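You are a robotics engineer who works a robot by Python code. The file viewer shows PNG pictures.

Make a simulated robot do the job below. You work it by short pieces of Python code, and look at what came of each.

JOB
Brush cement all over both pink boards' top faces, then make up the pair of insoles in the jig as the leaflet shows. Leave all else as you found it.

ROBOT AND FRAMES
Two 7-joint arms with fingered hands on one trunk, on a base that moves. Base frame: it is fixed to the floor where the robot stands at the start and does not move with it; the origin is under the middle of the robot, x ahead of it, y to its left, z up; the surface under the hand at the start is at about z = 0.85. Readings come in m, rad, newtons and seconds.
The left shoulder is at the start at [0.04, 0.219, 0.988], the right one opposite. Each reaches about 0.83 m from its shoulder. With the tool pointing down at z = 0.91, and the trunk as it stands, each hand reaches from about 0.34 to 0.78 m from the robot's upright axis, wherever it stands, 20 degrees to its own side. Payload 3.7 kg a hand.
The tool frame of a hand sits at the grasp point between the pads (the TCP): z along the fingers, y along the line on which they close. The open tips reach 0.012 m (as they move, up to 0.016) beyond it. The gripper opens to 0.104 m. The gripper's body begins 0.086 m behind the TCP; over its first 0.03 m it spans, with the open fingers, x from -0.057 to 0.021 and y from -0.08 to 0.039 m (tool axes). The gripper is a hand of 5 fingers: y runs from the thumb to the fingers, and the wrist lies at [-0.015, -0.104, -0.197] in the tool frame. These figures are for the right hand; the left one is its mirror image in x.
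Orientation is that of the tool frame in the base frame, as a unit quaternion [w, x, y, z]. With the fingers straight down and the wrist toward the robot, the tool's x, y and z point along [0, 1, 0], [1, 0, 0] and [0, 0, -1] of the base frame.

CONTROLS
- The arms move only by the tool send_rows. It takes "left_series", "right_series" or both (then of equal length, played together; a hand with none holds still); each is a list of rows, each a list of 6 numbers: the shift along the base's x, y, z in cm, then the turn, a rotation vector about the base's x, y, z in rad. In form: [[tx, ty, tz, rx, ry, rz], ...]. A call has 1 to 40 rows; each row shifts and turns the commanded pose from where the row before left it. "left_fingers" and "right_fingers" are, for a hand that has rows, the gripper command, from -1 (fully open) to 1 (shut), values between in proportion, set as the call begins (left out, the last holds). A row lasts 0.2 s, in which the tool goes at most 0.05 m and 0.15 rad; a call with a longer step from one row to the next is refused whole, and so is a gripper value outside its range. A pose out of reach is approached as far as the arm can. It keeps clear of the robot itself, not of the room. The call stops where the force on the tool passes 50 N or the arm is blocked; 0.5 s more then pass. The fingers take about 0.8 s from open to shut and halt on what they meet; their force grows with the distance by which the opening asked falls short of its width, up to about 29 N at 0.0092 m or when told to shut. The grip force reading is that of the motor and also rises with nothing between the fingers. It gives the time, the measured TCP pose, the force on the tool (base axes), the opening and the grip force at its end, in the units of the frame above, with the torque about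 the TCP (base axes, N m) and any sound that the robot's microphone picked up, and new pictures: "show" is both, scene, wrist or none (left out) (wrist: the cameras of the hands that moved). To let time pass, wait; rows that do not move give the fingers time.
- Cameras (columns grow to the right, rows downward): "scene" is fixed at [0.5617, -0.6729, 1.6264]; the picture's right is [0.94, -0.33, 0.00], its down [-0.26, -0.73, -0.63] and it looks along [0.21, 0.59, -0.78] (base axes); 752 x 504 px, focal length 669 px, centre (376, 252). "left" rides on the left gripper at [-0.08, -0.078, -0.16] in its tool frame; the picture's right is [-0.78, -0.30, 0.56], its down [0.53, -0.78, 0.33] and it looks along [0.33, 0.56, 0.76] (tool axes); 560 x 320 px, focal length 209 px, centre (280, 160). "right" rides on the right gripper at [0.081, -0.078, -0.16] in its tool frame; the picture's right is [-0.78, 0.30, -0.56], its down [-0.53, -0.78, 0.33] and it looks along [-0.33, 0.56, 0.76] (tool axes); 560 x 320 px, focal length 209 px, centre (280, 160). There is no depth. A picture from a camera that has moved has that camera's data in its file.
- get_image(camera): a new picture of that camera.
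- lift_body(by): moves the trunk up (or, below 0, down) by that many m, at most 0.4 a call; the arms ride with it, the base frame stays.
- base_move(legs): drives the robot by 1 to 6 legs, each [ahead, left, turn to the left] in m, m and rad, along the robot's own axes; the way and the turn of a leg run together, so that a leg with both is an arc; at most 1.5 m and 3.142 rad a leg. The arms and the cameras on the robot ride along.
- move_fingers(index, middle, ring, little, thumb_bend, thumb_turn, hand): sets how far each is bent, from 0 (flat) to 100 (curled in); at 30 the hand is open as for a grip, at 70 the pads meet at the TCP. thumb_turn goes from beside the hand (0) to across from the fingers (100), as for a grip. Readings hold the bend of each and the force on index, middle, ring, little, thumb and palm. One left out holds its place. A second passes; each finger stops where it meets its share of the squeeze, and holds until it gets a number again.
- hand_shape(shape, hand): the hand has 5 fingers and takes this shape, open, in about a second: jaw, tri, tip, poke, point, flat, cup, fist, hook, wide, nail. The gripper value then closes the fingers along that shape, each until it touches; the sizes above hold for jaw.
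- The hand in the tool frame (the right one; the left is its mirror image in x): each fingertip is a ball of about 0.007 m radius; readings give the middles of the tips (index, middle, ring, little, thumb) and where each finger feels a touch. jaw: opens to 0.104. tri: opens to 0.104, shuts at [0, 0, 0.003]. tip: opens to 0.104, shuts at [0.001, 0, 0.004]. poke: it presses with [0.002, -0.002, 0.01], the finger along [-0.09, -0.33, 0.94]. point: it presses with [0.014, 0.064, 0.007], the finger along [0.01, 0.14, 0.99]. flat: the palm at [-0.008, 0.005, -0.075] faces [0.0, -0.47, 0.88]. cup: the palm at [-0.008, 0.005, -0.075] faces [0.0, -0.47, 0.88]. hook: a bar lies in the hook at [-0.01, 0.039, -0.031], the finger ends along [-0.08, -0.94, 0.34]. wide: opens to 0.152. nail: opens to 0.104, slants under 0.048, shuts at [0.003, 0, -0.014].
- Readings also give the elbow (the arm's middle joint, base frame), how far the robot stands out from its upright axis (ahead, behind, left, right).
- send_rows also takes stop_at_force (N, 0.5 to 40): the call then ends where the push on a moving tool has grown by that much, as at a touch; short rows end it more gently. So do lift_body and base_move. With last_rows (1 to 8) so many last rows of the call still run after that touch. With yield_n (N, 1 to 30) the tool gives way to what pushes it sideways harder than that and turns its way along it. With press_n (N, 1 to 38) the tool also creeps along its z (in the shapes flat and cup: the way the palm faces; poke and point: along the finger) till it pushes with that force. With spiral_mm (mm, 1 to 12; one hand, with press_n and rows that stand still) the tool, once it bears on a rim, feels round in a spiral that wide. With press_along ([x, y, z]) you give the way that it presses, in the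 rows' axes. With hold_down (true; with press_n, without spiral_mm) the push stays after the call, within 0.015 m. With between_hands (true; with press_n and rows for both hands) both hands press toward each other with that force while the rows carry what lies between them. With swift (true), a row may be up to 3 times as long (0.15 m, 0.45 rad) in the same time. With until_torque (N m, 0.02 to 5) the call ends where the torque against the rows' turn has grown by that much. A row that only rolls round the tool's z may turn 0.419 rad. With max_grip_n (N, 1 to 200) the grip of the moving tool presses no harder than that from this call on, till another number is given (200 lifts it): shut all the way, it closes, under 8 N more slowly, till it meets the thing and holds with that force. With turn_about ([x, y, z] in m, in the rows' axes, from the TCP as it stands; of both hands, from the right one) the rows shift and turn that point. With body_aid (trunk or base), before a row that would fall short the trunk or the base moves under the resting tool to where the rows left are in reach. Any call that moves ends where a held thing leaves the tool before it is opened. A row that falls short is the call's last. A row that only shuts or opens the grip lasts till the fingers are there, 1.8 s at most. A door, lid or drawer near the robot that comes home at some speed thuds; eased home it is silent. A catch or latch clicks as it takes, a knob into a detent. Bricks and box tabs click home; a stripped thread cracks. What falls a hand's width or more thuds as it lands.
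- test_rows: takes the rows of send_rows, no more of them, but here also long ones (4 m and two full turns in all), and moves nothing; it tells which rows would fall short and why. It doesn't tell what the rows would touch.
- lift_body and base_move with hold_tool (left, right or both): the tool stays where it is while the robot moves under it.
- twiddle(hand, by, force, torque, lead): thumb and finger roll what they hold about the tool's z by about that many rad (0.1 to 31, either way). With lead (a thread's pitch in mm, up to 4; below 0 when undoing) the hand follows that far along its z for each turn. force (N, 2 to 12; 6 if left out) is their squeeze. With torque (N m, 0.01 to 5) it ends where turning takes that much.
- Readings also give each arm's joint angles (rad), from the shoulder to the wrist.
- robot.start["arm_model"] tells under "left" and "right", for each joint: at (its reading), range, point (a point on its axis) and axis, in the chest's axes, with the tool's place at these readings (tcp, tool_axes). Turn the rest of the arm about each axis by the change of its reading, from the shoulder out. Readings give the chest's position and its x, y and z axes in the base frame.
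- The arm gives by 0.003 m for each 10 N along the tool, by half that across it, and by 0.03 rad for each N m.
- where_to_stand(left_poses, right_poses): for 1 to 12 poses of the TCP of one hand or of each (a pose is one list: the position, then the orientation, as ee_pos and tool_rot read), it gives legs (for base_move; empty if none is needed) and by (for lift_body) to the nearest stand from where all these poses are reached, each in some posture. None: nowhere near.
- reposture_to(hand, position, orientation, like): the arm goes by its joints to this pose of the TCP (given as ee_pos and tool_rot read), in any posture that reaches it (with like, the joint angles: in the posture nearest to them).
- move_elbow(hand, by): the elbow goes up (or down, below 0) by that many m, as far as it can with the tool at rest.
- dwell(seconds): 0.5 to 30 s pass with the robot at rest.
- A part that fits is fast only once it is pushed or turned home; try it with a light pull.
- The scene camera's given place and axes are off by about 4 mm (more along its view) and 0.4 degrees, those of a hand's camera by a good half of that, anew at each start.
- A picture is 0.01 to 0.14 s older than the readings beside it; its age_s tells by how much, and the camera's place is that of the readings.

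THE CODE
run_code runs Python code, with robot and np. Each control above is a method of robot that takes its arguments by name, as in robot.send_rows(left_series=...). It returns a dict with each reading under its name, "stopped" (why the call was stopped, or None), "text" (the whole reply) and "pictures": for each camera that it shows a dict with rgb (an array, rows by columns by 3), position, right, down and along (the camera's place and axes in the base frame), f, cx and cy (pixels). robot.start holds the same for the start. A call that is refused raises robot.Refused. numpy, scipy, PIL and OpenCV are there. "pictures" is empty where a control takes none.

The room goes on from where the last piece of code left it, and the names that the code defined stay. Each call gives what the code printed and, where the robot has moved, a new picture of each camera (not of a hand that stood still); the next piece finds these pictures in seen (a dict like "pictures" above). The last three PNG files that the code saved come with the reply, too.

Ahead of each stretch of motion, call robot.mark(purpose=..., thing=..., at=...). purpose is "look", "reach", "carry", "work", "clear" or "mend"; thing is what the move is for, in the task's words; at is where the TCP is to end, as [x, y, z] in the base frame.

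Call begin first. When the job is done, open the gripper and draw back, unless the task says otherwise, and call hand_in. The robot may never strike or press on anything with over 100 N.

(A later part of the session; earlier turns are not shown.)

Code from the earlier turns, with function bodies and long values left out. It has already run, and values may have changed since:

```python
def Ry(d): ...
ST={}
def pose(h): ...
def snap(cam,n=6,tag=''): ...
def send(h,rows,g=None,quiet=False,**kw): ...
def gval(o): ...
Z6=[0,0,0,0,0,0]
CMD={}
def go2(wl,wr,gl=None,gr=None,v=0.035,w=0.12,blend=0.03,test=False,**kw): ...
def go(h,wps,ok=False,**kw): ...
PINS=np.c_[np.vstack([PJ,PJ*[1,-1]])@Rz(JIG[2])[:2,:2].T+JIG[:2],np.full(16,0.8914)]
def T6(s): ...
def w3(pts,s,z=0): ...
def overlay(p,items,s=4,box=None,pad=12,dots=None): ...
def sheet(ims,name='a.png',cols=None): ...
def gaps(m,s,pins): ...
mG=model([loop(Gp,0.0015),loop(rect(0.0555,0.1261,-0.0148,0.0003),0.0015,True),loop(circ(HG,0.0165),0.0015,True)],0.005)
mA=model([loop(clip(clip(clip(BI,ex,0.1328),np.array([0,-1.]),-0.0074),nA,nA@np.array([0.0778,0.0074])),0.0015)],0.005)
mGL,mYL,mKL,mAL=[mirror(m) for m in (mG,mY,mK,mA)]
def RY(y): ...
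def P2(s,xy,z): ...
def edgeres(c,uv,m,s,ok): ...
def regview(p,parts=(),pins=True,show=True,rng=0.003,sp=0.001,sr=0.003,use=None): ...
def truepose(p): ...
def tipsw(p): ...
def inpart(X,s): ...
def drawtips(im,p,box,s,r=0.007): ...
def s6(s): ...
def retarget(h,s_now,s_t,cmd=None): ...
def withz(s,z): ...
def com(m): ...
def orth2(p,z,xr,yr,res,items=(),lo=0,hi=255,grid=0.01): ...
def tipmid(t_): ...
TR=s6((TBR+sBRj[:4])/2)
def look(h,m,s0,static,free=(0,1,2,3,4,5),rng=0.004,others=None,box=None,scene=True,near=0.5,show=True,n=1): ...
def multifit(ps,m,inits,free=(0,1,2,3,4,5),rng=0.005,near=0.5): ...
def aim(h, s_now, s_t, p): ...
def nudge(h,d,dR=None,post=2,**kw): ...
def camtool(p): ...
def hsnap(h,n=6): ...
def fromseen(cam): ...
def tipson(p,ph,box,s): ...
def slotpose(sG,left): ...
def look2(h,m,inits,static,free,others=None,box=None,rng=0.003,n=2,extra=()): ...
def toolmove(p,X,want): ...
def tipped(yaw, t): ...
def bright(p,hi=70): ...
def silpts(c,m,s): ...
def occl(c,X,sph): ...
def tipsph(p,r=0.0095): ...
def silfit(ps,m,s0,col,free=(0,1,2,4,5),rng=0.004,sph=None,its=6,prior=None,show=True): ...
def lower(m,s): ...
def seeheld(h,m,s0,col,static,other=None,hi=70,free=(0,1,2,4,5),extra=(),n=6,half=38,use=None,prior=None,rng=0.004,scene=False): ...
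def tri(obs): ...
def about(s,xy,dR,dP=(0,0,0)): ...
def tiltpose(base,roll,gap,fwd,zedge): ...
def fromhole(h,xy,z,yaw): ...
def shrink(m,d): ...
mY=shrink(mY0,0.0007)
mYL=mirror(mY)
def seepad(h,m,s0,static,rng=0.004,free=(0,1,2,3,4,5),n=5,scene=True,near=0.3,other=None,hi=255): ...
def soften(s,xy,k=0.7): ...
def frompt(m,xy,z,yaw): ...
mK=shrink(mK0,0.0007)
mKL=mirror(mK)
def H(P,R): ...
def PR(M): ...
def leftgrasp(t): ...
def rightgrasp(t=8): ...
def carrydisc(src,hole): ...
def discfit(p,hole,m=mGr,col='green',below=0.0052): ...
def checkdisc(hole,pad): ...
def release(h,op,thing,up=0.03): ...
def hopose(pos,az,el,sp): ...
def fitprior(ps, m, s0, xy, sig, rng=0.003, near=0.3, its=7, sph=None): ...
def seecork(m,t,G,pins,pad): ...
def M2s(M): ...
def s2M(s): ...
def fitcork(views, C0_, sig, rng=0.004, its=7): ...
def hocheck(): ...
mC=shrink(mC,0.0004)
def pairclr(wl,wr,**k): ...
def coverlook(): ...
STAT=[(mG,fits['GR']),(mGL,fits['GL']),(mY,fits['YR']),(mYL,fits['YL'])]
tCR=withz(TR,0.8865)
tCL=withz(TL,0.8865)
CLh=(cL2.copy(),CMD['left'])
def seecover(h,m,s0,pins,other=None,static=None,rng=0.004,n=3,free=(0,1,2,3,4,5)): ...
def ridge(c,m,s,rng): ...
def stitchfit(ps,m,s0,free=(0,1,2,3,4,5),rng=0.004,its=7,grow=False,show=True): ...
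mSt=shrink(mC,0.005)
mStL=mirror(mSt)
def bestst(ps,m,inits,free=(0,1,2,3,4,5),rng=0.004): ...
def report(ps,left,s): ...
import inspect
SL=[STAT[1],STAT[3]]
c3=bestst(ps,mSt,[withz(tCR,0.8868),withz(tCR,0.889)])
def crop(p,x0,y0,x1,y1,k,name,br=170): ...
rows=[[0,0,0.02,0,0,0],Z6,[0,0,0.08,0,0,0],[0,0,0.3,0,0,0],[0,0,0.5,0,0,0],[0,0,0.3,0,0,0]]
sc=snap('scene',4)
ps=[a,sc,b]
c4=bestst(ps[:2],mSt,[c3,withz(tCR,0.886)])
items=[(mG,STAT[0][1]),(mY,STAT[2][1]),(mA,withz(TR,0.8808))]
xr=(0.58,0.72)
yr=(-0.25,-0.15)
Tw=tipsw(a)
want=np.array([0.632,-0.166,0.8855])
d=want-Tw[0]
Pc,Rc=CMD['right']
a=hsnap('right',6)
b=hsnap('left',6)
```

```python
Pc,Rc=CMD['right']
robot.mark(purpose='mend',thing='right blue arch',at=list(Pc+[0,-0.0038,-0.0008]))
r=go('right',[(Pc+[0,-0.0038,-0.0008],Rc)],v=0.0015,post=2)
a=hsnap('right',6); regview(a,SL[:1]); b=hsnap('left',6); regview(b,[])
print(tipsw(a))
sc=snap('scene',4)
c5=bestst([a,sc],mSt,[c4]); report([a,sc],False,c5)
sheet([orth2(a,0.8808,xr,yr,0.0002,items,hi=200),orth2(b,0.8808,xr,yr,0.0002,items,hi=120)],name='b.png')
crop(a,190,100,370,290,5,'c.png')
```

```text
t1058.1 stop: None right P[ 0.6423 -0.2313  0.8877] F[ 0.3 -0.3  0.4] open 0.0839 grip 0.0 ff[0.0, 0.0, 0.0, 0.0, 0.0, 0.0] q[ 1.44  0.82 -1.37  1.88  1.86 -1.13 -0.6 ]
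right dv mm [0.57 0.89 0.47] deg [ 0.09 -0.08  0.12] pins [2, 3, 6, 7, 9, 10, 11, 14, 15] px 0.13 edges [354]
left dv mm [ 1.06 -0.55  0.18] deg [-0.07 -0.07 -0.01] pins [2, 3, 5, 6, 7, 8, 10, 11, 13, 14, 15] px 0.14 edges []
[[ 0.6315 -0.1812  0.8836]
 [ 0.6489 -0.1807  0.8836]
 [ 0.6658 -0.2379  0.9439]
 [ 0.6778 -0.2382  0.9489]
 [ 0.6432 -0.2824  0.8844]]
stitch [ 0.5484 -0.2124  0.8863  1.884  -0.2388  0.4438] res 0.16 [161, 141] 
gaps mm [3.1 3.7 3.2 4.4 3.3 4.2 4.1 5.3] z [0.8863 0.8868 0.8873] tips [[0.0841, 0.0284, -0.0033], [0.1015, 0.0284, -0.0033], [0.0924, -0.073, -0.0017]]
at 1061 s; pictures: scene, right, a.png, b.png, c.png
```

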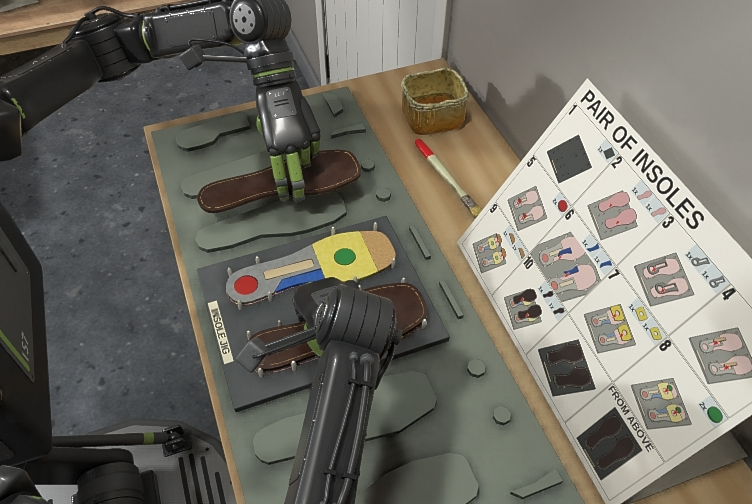

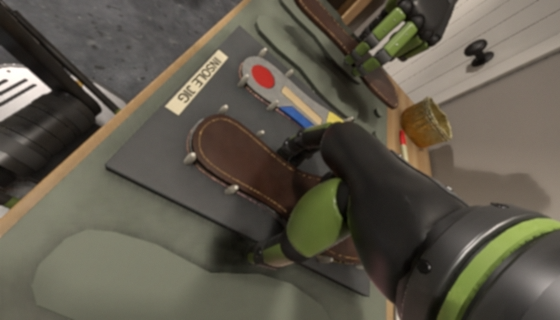

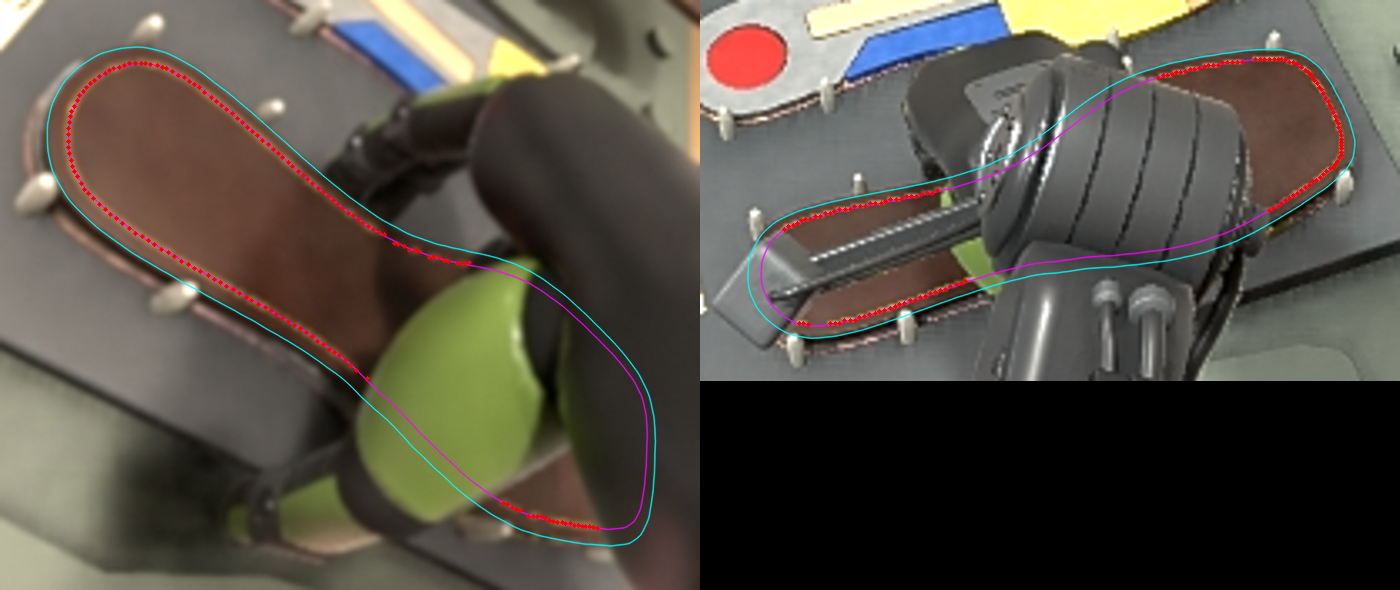

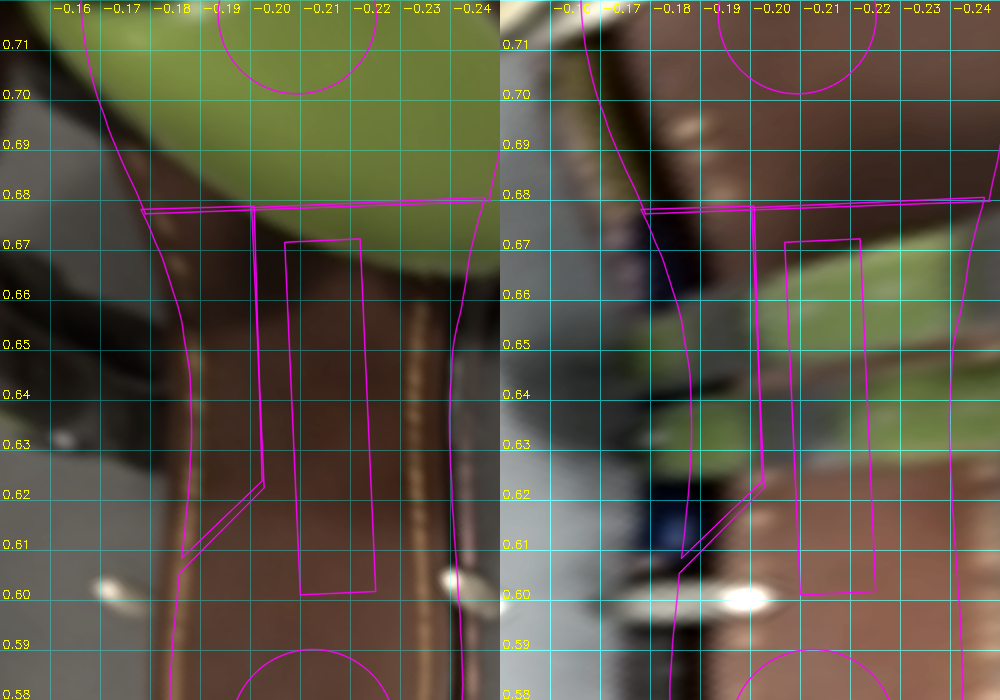

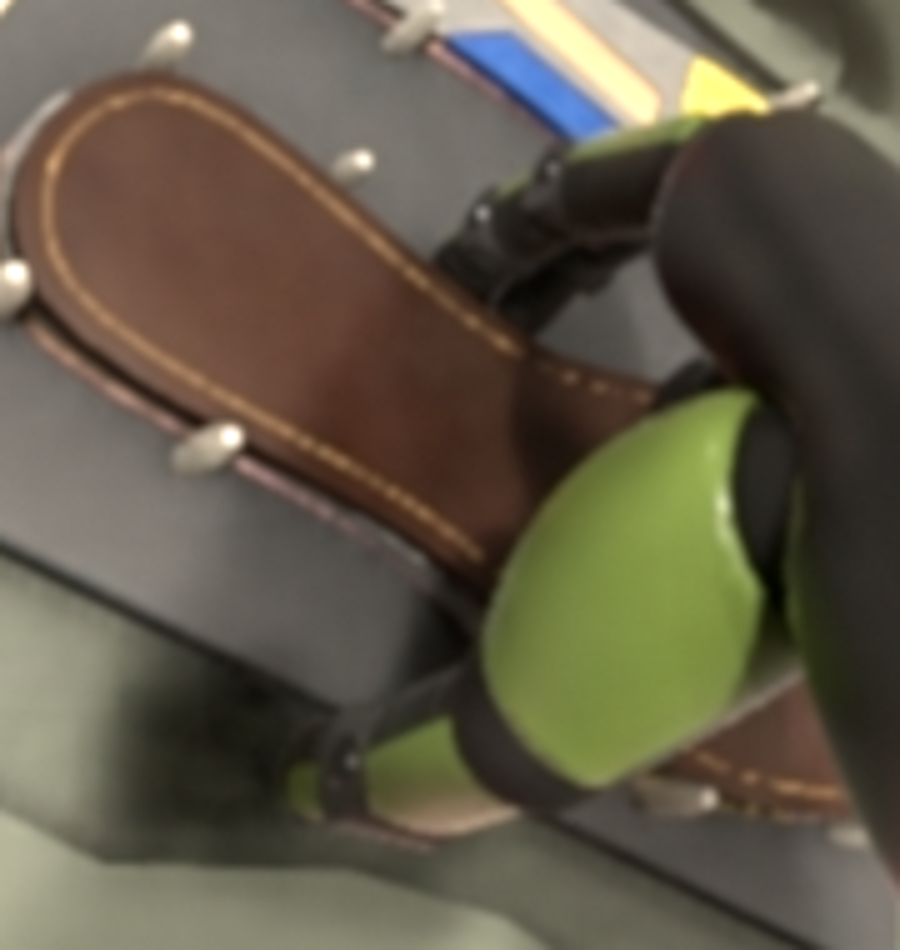

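```python
print(CLh[0],CLh[1][0],CMD['left'][0])
inits=[about(CLh[0],(0.13,0),Ry(p_),np.zeros(3)) for p_ in (0,-2,-4,-6,2)]
ps=[b,sc,a]
cl3=bestst(ps,mStL,inits); report(ps,True,cl3)
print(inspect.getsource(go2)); print(ST['left_opening'],ST['left_finger forces'])
```

```text
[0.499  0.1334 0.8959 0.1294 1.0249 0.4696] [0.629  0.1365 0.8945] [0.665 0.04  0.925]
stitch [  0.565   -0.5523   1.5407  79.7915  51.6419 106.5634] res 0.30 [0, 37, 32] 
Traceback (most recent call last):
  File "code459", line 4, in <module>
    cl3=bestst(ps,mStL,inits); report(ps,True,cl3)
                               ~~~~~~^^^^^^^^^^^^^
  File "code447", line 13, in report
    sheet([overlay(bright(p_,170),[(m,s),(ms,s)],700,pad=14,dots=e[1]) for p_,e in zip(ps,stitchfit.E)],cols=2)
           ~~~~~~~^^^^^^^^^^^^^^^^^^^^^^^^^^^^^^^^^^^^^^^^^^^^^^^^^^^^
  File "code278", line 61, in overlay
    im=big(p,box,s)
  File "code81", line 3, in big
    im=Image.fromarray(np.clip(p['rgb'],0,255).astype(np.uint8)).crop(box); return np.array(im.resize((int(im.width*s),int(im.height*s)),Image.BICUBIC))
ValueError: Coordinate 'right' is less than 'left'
at 1061 s; pictures: none, as the robot has not moved
```

```python
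def carried(s,c0,c1_):
    dR=c1_[1]@c0[1].T; P_,R_=T6(s6(s)); Pn=c1_[0]+dR@(P_-c0[0])
    return about(s,(0,0),dR,Pn-P_)
g0=carried(CLh[0],CLh[1],CMD['left']); print(g0)
inits=[about(g0,(0.13,0),Ry(p_),np.zeros(3)) for p_ in (0,-2,-4,-6,-8,2)]
ps=[b,sc,a]
cl3=bestst(ps,mStL,inits); report(ps,True,cl3)
print(ST['left_opening'],ST['left_finger forces'])
```

```text
[0.535  0.0369 0.9264 0.1294 1.0249 0.4696]
stitch [ 0.5368  0.0369  0.9225  0.2508 -0.423  -0.3771] res 0.25 [128, 206, 0] 
gaps mm [ 65.7  45.8  79.8  84.5 136.4 140.8 143.7 141.7] z [0.9225 0.9235 0.9243] tips [[0.1192, -0.0323, -0.0024], [0.1372, -0.0383, -0.0031], [0.1301, 0.0447, -0.0044]]
0.0638 [2.3, 3.1, 0.0, 0.1, 5.4, 0.0]
at 1061 s; pictures: a.png
```

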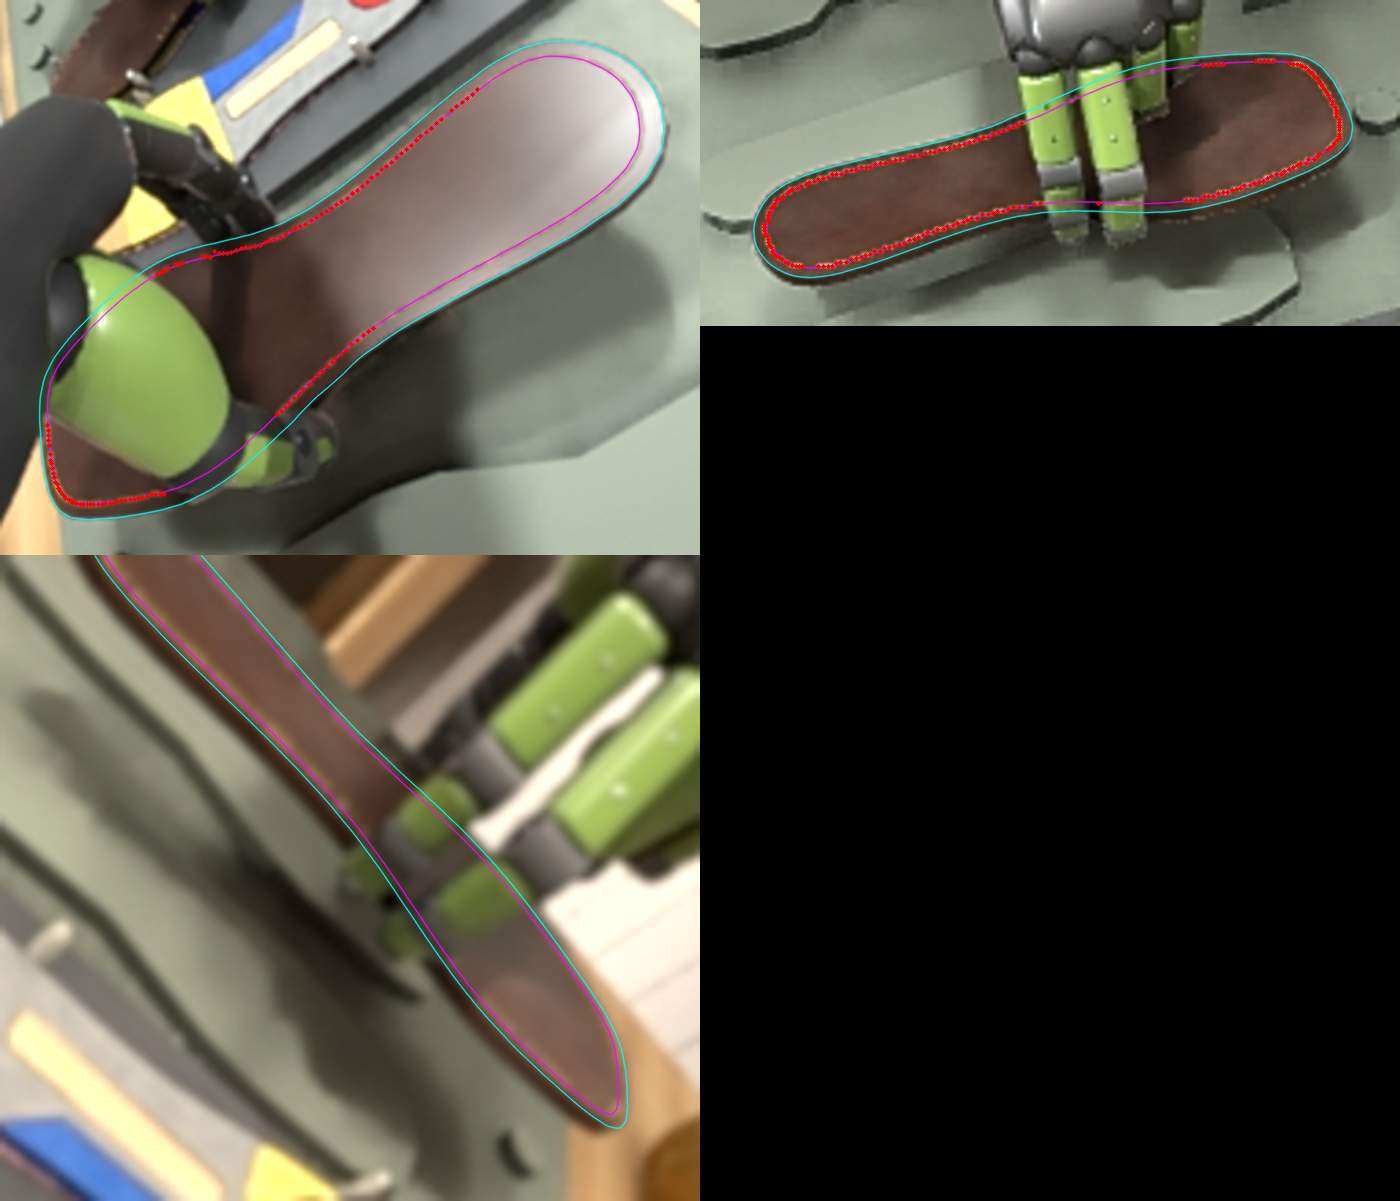

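```python
Pc,Rc=CMD['right']; Pl,Rl=CMD['left']
Pq,Rq=retarget('left',cl3,withz(tCL,0.902))
wr=[(Pc+[0,0.003,0.004],Rc),(Pc+[0,0.003,0.035],Rc),(np.array([0.63,-0.43,0.975]),Rc)]
wl=[(Pq+[0,0.012,0.018],Rq),(Pq,Rq)]
print(Pq,wl[0][0])
go2(wl,wr,v=0.02,blend=0.012,test=True)
```

```text
[ 0.6713 -0.0981  0.9035] [ 0.6713 -0.0861  0.9215]
every row is in reach
left fingertips at the last pose, as now bent (base frame): [[0.664, -0.132, 0.9], [0.682, -0.139, 0.9], [0.698, -0.092, 0.968], [0.71, -0.092, 0.973], [0.672, -0.056, 0.899]]
right fingertips at the last pose, as now bent (base frame): [[0.62, -0.381, 0.97], [0.637, -0.38, 0.97], [0.654, -0.438, 1.03], [0.666, -0.438, 1.036], [0.631, -0.482, 0.97]]
at 1061 s; pictures: scene
```

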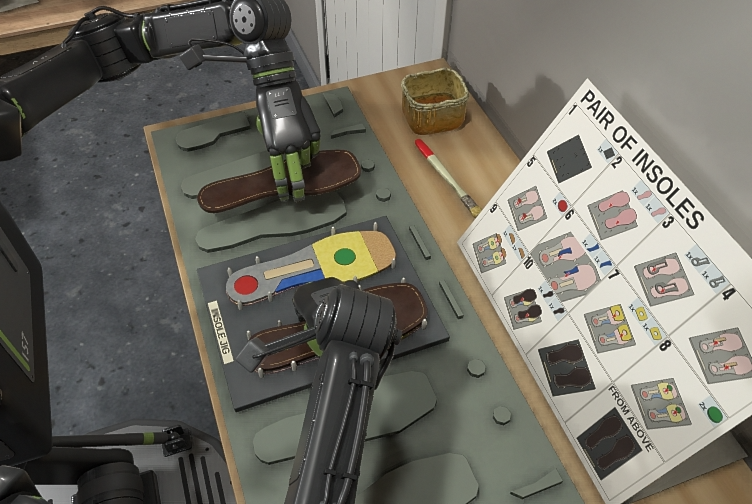

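```python
robot.mark(purpose='carry',thing='left cover',at=list(Pq))
r=go2(wl,wr,v=0.02,blend=0.012)
b=hsnap('left',4); regview(b,[(mSt,c5)][:0]); sc=snap('scene',4); a=hsnap('right',4); regview(a,[])
ps=[b,sc]
g0=withz(tCL,0.902)
cl4=bestst(ps,mStL,[about(g0,(0.13,0),Ry(p_),np.zeros(3)) for p_ in (0,-2,-4,2)]); report(ps,True,cl4)
c6=bestst([sc,b,a],mSt,[c5],free=(0,1,2,3,4,5)); print(np.round(gaps(mC,c6,PINS[8:])*1000,1), w3([[0,0],[0.13,0],[0.243,0]],c6)[:,2])
crop(sc,220,200,460,400,5,'b.png',br=0)
```

```text
t1064.6 stop: None
left P[ 0.6726 -0.0986  0.9032] F[ 0.3 -0.3 -0.3] open 0.0632 grip 7.0 ff[3.3, 3.1, 0.1, 0.1, 6.7, 0.0] q[ 1.27  0.59 -1.08  1.72  1.69 -1.33 -0.52]
right P[ 0.6306 -0.43    0.9732] F[0.4 0.3 0.1] open 0.0839 grip 0.1 ff[0.1, 0.1, 0.0, 0.0, 0.0, 0.0] q[ 1.54  1.22 -1.22  1.73  2.17 -1.54 -1.  ]
left dv mm [ 0.47 -0.5  -1.02] deg [ 0.17 -0.    0.12] pins [0, 2, 3, 9, 10, 11, 13, 14, 15] px 0.14 edges []
right dv mm [-0.3   0.29 -0.05] deg [-0.01  0.    0.14] pins [6, 7, 10, 11, 13, 14, 15] px 0.21 edges []
stitch [ 0.5432 -0.104   0.8995  1.6053 -1.5148 -0.0603] res 0.17 [148, 212] 
gaps mm [3.8 3.6 3.4 3.5 4.3 4.2 4.4 4.3] z [0.8995 0.9029 0.9059] tips [[0.1194, -0.033, -0.0028], [0.1374, -0.039, -0.004], [0.1301, 0.044, -0.0049]]
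stitch [ 0.5485 -0.2124  0.8867  1.9818  0.0011  0.2307] res 0.19 [275, 148, 17] 
[3.4 4.  3.3 4.6 2.9 3.9 4.  5.3] [0.8867 0.8867 0.8867]
at 1065 s; pictures: scene, right, left, a.png, b.png
```

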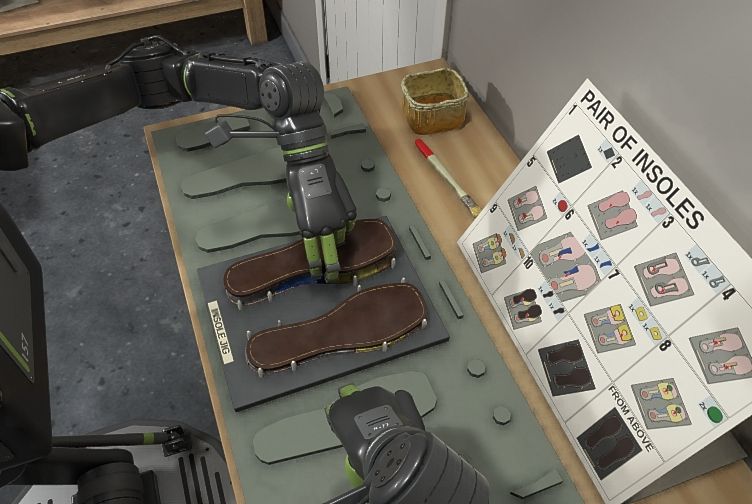

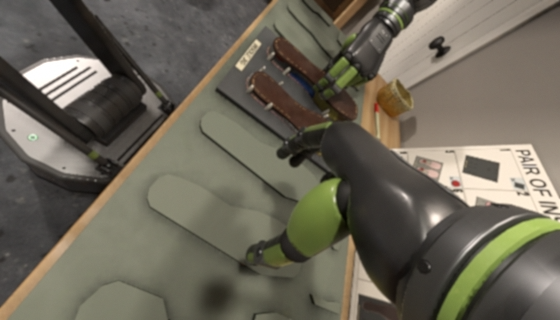

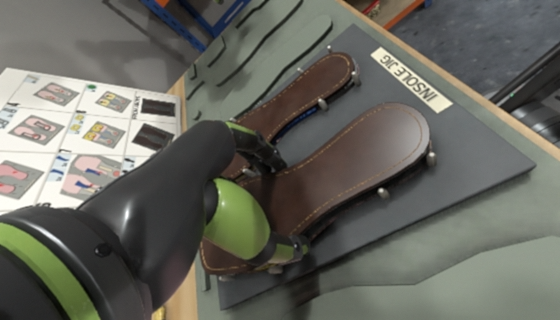

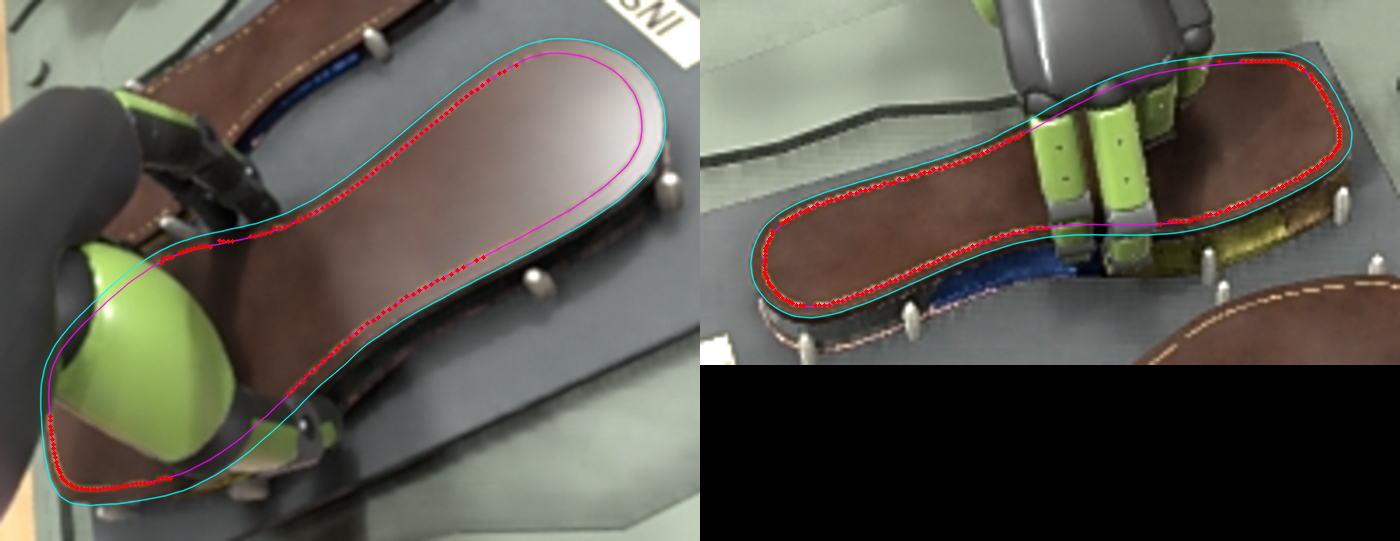

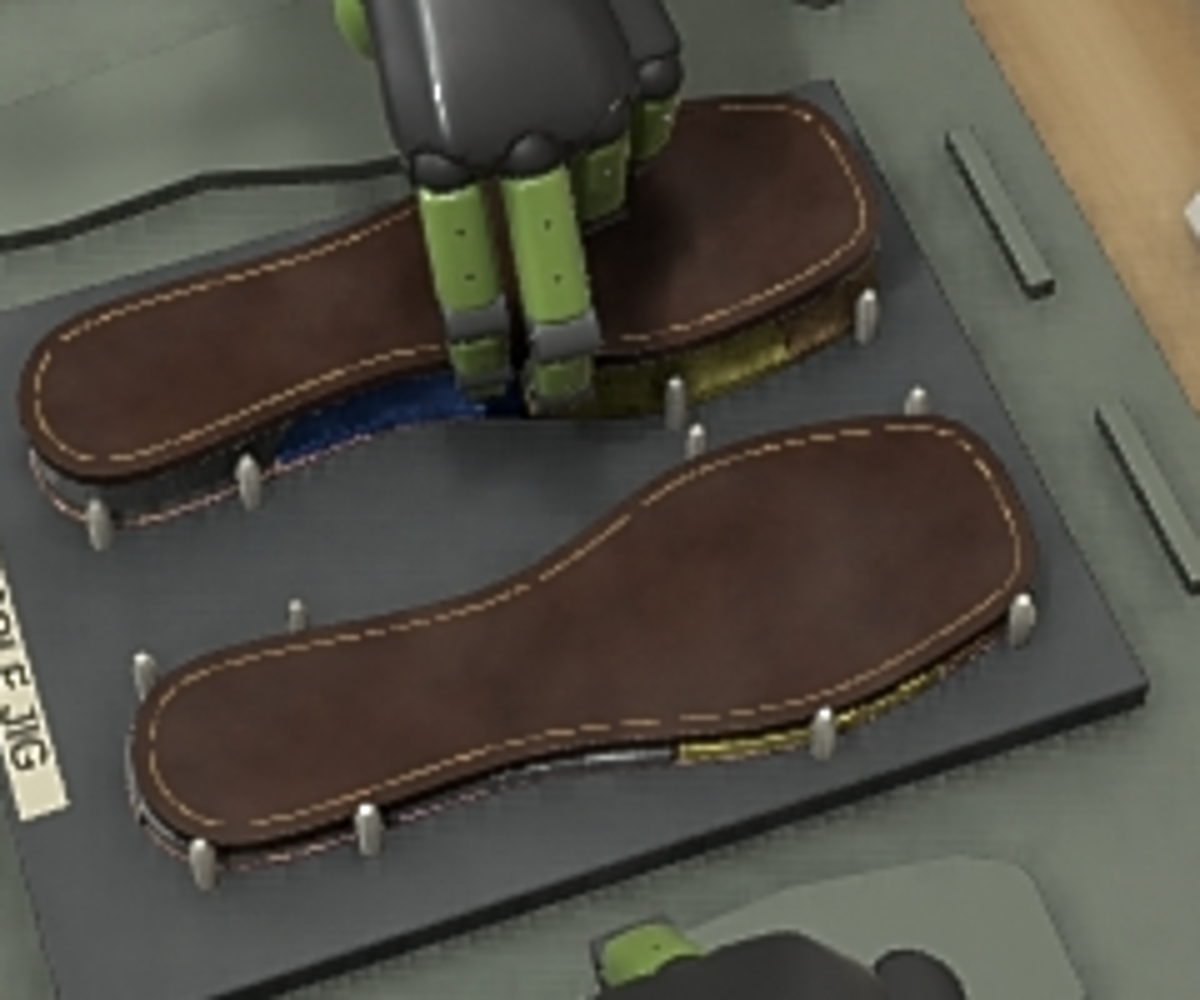

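```python
Pq,Rq=retarget('left',cl4,withz(tCL,0.8925))
print(Pq-CMD['left'][0])
robot.mark(purpose='carry',thing='left cover',at=list(Pq))
r=go('left',[(Pq+[0,0,0.007],Rq),(Pq,Rq)],v=0.004,w=0.03,post=2)
b=hsnap('left',4); regview(b,[]); sc=snap('scene',4)
ps=[b,sc]
g0=withz(tCL,0.8925)
cl5=bestst(ps,mStL,[about(g0,(0.13,0),Ry(p_),np.zeros(3)) for p_ in (0,-1.5,1.5)]); report(ps,True,cl5); print(tipsw(b))
```

```text
[ 0.     -0.0002 -0.0104]
t1066.0 stop: None left P[ 0.6734 -0.0984  0.8917] F[-0.2  0.2 -0.3] open 0.0632 grip 7.8 ff[3.4, 3.2, 0.0, 0.0, 6.5, 0.0] q[ 1.25  0.58 -1.09  1.7   1.7  -1.33 -0.53]
left dv mm [ 1.66 -0.62 -0.82] deg [0.08 0.08 0.09] pins [0, 2, 3, 5, 6, 7, 9, 10, 11, 13, 14, 15] px 0.13 edges []
stitch [ 0.5432 -0.1043  0.8922  1.6068  0.0954  0.1593] res 0.17 [149, 216] 
gaps mm [4.1 3.9 3.7 3.7 4.  3.8 4.  4. ] z [0.8922 0.8919 0.8918] tips [[0.1196, -0.0331, -0.0028], [0.1376, -0.039, -0.004], [0.1302, 0.044, -0.0051]]
[[ 0.6636 -0.134   0.8891]
 [ 0.6818 -0.1394  0.8878]
 [ 0.6996 -0.0931  0.9561]
 [ 0.7109 -0.0926  0.9599]
 [ 0.6721 -0.0567  0.8869]]
at 1066 s; pictures: scene, left, a.png
```

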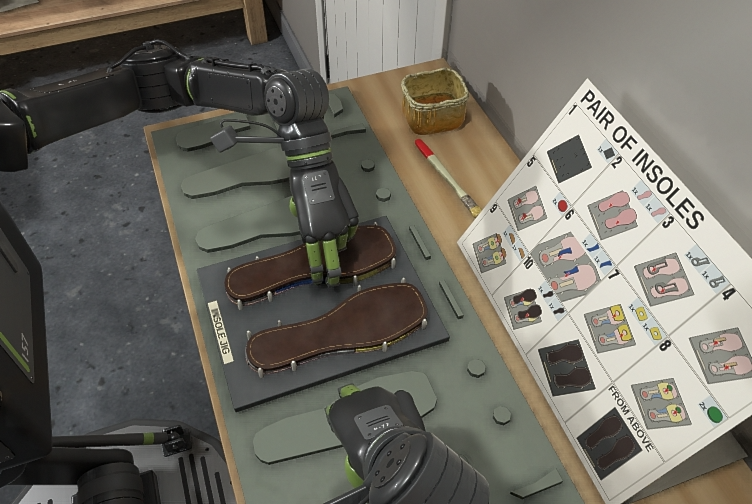

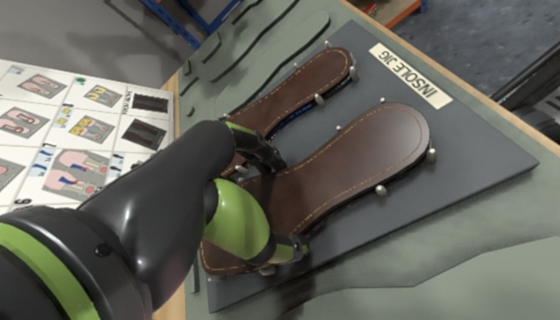

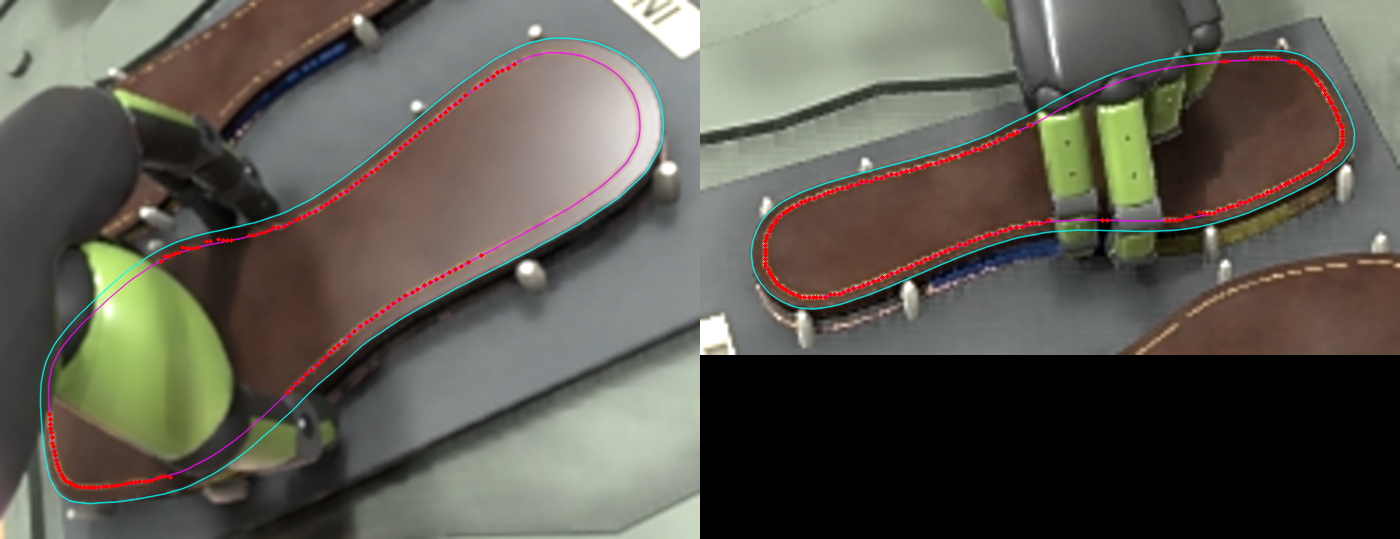

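```python
Pc,Rc=CMD['left']
robot.mark(purpose='carry',thing='left cover',at=list(Pc+[0,0,-0.0023]))
r=go('left',[(Pc+[0,0,-0.0023],Rc)],v=0.0015,post=1)
print(ST['left_opening'])
release('left',0.082,'left cover',up=0.03)
b=hsnap('left',4); regview(b,[]); sc=snap('scene',4)
ps=[b,sc]
cl6=bestst(ps,mStL,[withz(tCL,0.8867),withz(tCL,0.889)]); report(ps,True,cl6); print(tipsw(b))
crop(sc,220,200,460,400,5,'b.png',br=0)
```

```text
t1066.9 stop: None left P[ 0.6726 -0.0984  0.891 ] F[ 0.  -0.3  0.3] open 0.0633 grip 7.3 ff[3.5, 3.2, 0.0, 0.1, 6.5, 0.0] q[ 1.25  0.59 -1.09  1.7   1.7  -1.33 -0.53]
0.0633
t1069.3 stop: None left P[ 0.6732 -0.0978  0.921 ] F[ 0.7 -0.2 -0.2] open 0.0816 grip 0.0 ff[0.0, 0.0, 0.0, 0.0, 0.0, 0.0] q[ 1.3   0.57 -1.06  1.69  1.73 -1.38 -0.5 ]
left dv mm [-0.48 -0.69 -0.42] deg [ 0.08 -0.05  0.07] pins [0, 2, 3, 5, 6, 7, 10, 11, 12, 13, 14, 15] px 0.11 edges []
stitch [ 0.5438 -0.1037  0.8871  1.3569  0.0434  0.201 ] res 0.17 [129, 211] 
gaps mm [4.1 4.1 3.3 3.7 3.4 3.7 4.3 4.7] z [0.8871 0.887  0.8869] tips [[0.1189, -0.0466, 0.0293], [0.1361, -0.0467, 0.0298], [0.1298, 0.0509, 0.0281]]
[[ 0.6638 -0.1475  0.9162]
 [ 0.681  -0.1472  0.9166]
 [ 0.699  -0.0914  0.9736]
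 [ 0.7104 -0.0904  0.9799]
 [ 0.6724 -0.0499  0.9153]]
at 1069 s; pictures: scene, left, a.png, b.png
```

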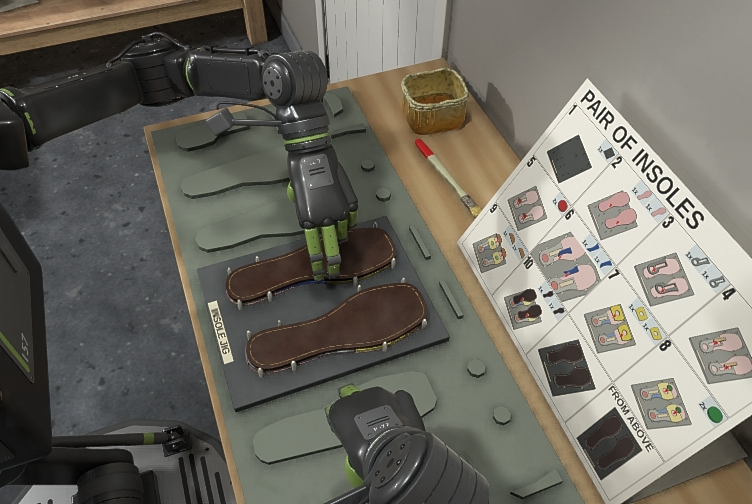

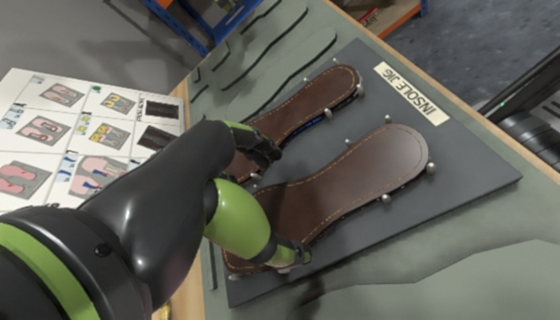

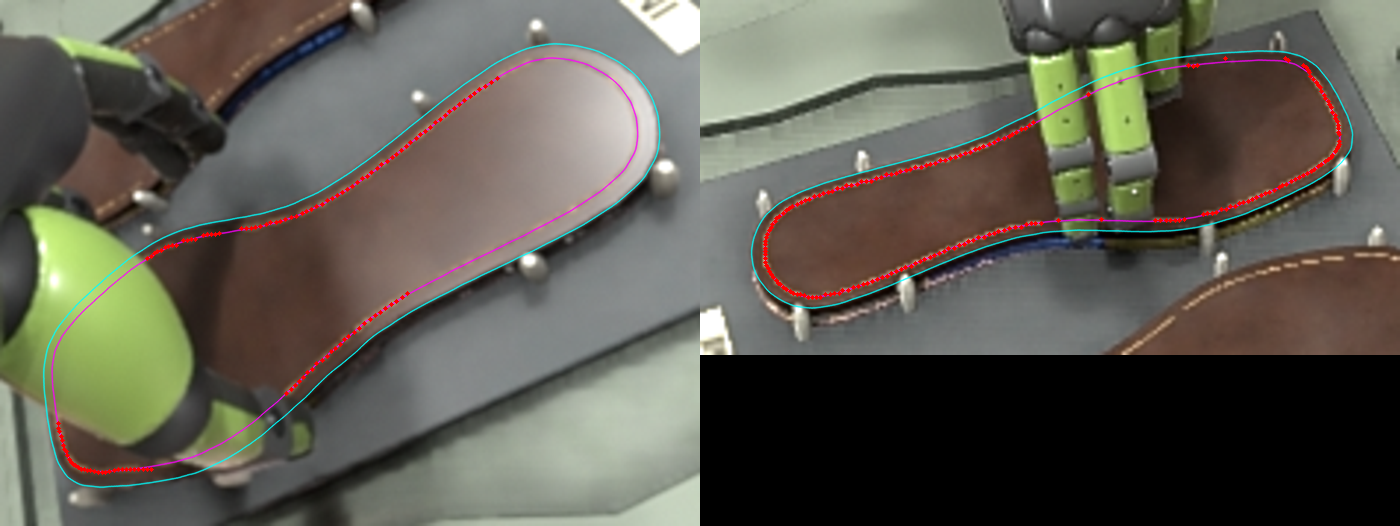

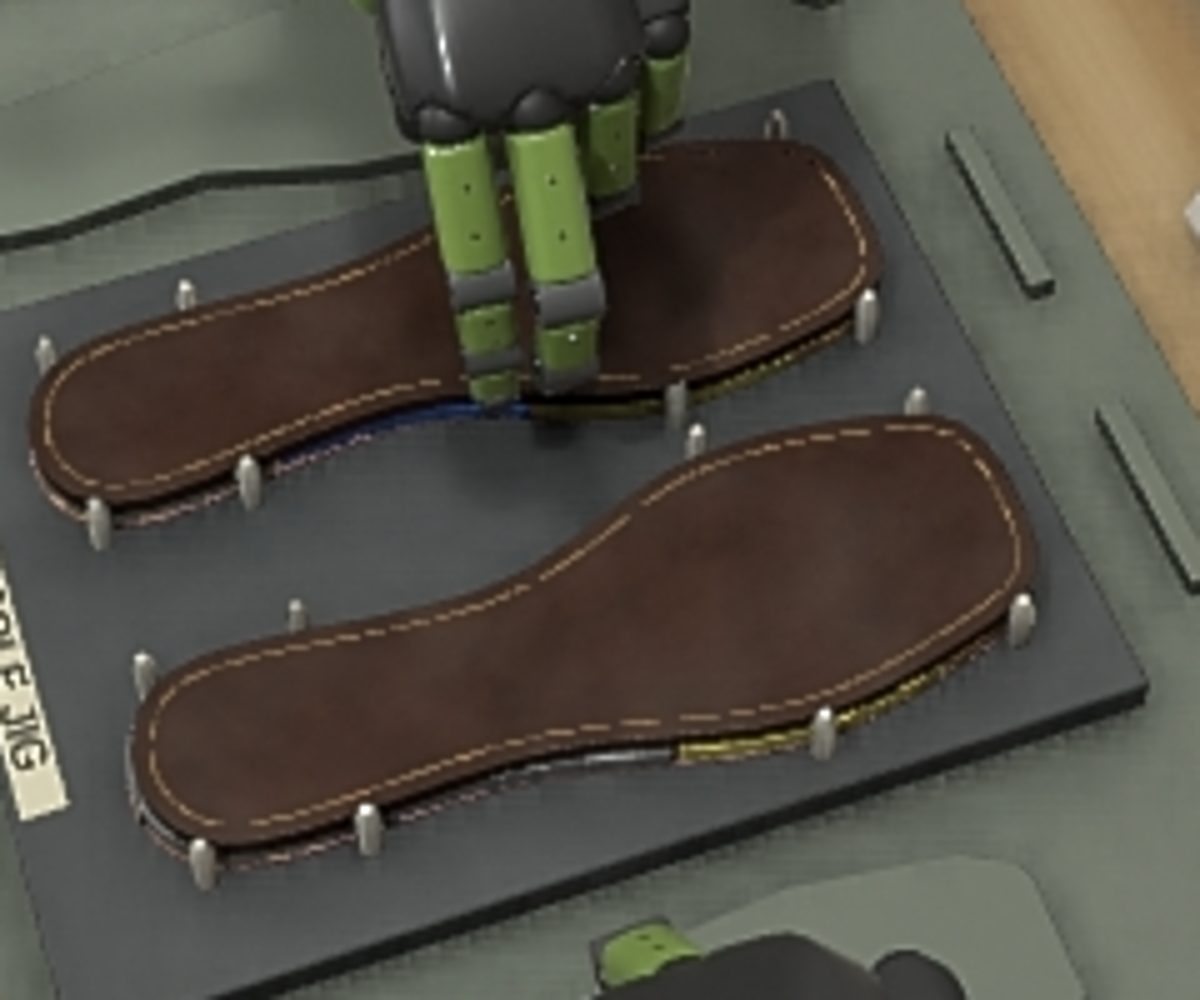

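```python
sc=snap('scene',12); b=hsnap('left',10); regview(b,[]); a=hsnap('right',10); regview(a,[])
def lay(p,T,left,size,box=None,hi=110):
    ms=[mGL,mYL,mKL,mAL] if left else [mG,mY,mK,mA]
    its=[(dict(polys=m['polys'][:1]),withz(T,0.8808)) for m in ms]
    q=dict(p); q['rgb']=np.clip((p['rgb']/hi)**0.7*200,0,255)
    return overlay(q,its,size,box=box),overlay(q,[],size,box=box) if box else None
o1,o2=lay(sc,TR,False,7,box=(240,275,440,385))
sheet([o1,o2],cols=1,name='a.png')
o1,o2=lay(b,TR,False,8,box=(230,50,380,190))
sheet([o1],cols=1,name='b.png'); sheet([o2],cols=1,name='c.png')
```

```text
left dv mm [-0.48 -0.69 -0.41] deg [ 0.08 -0.05  0.07] pins [0, 2, 3, 5, 6, 7, 10, 11, 12, 13, 14, 15] px 0.11 edges []
right dv mm [-0.2   0.27 -0.18] deg [ 0.07 -0.08  0.17] pins [0, 2, 3, 5, 6, 7, 10, 11, 13, 14, 15] px 0.23 edges []
at 1069 s; pictures: a.png, b.png, c.png
```

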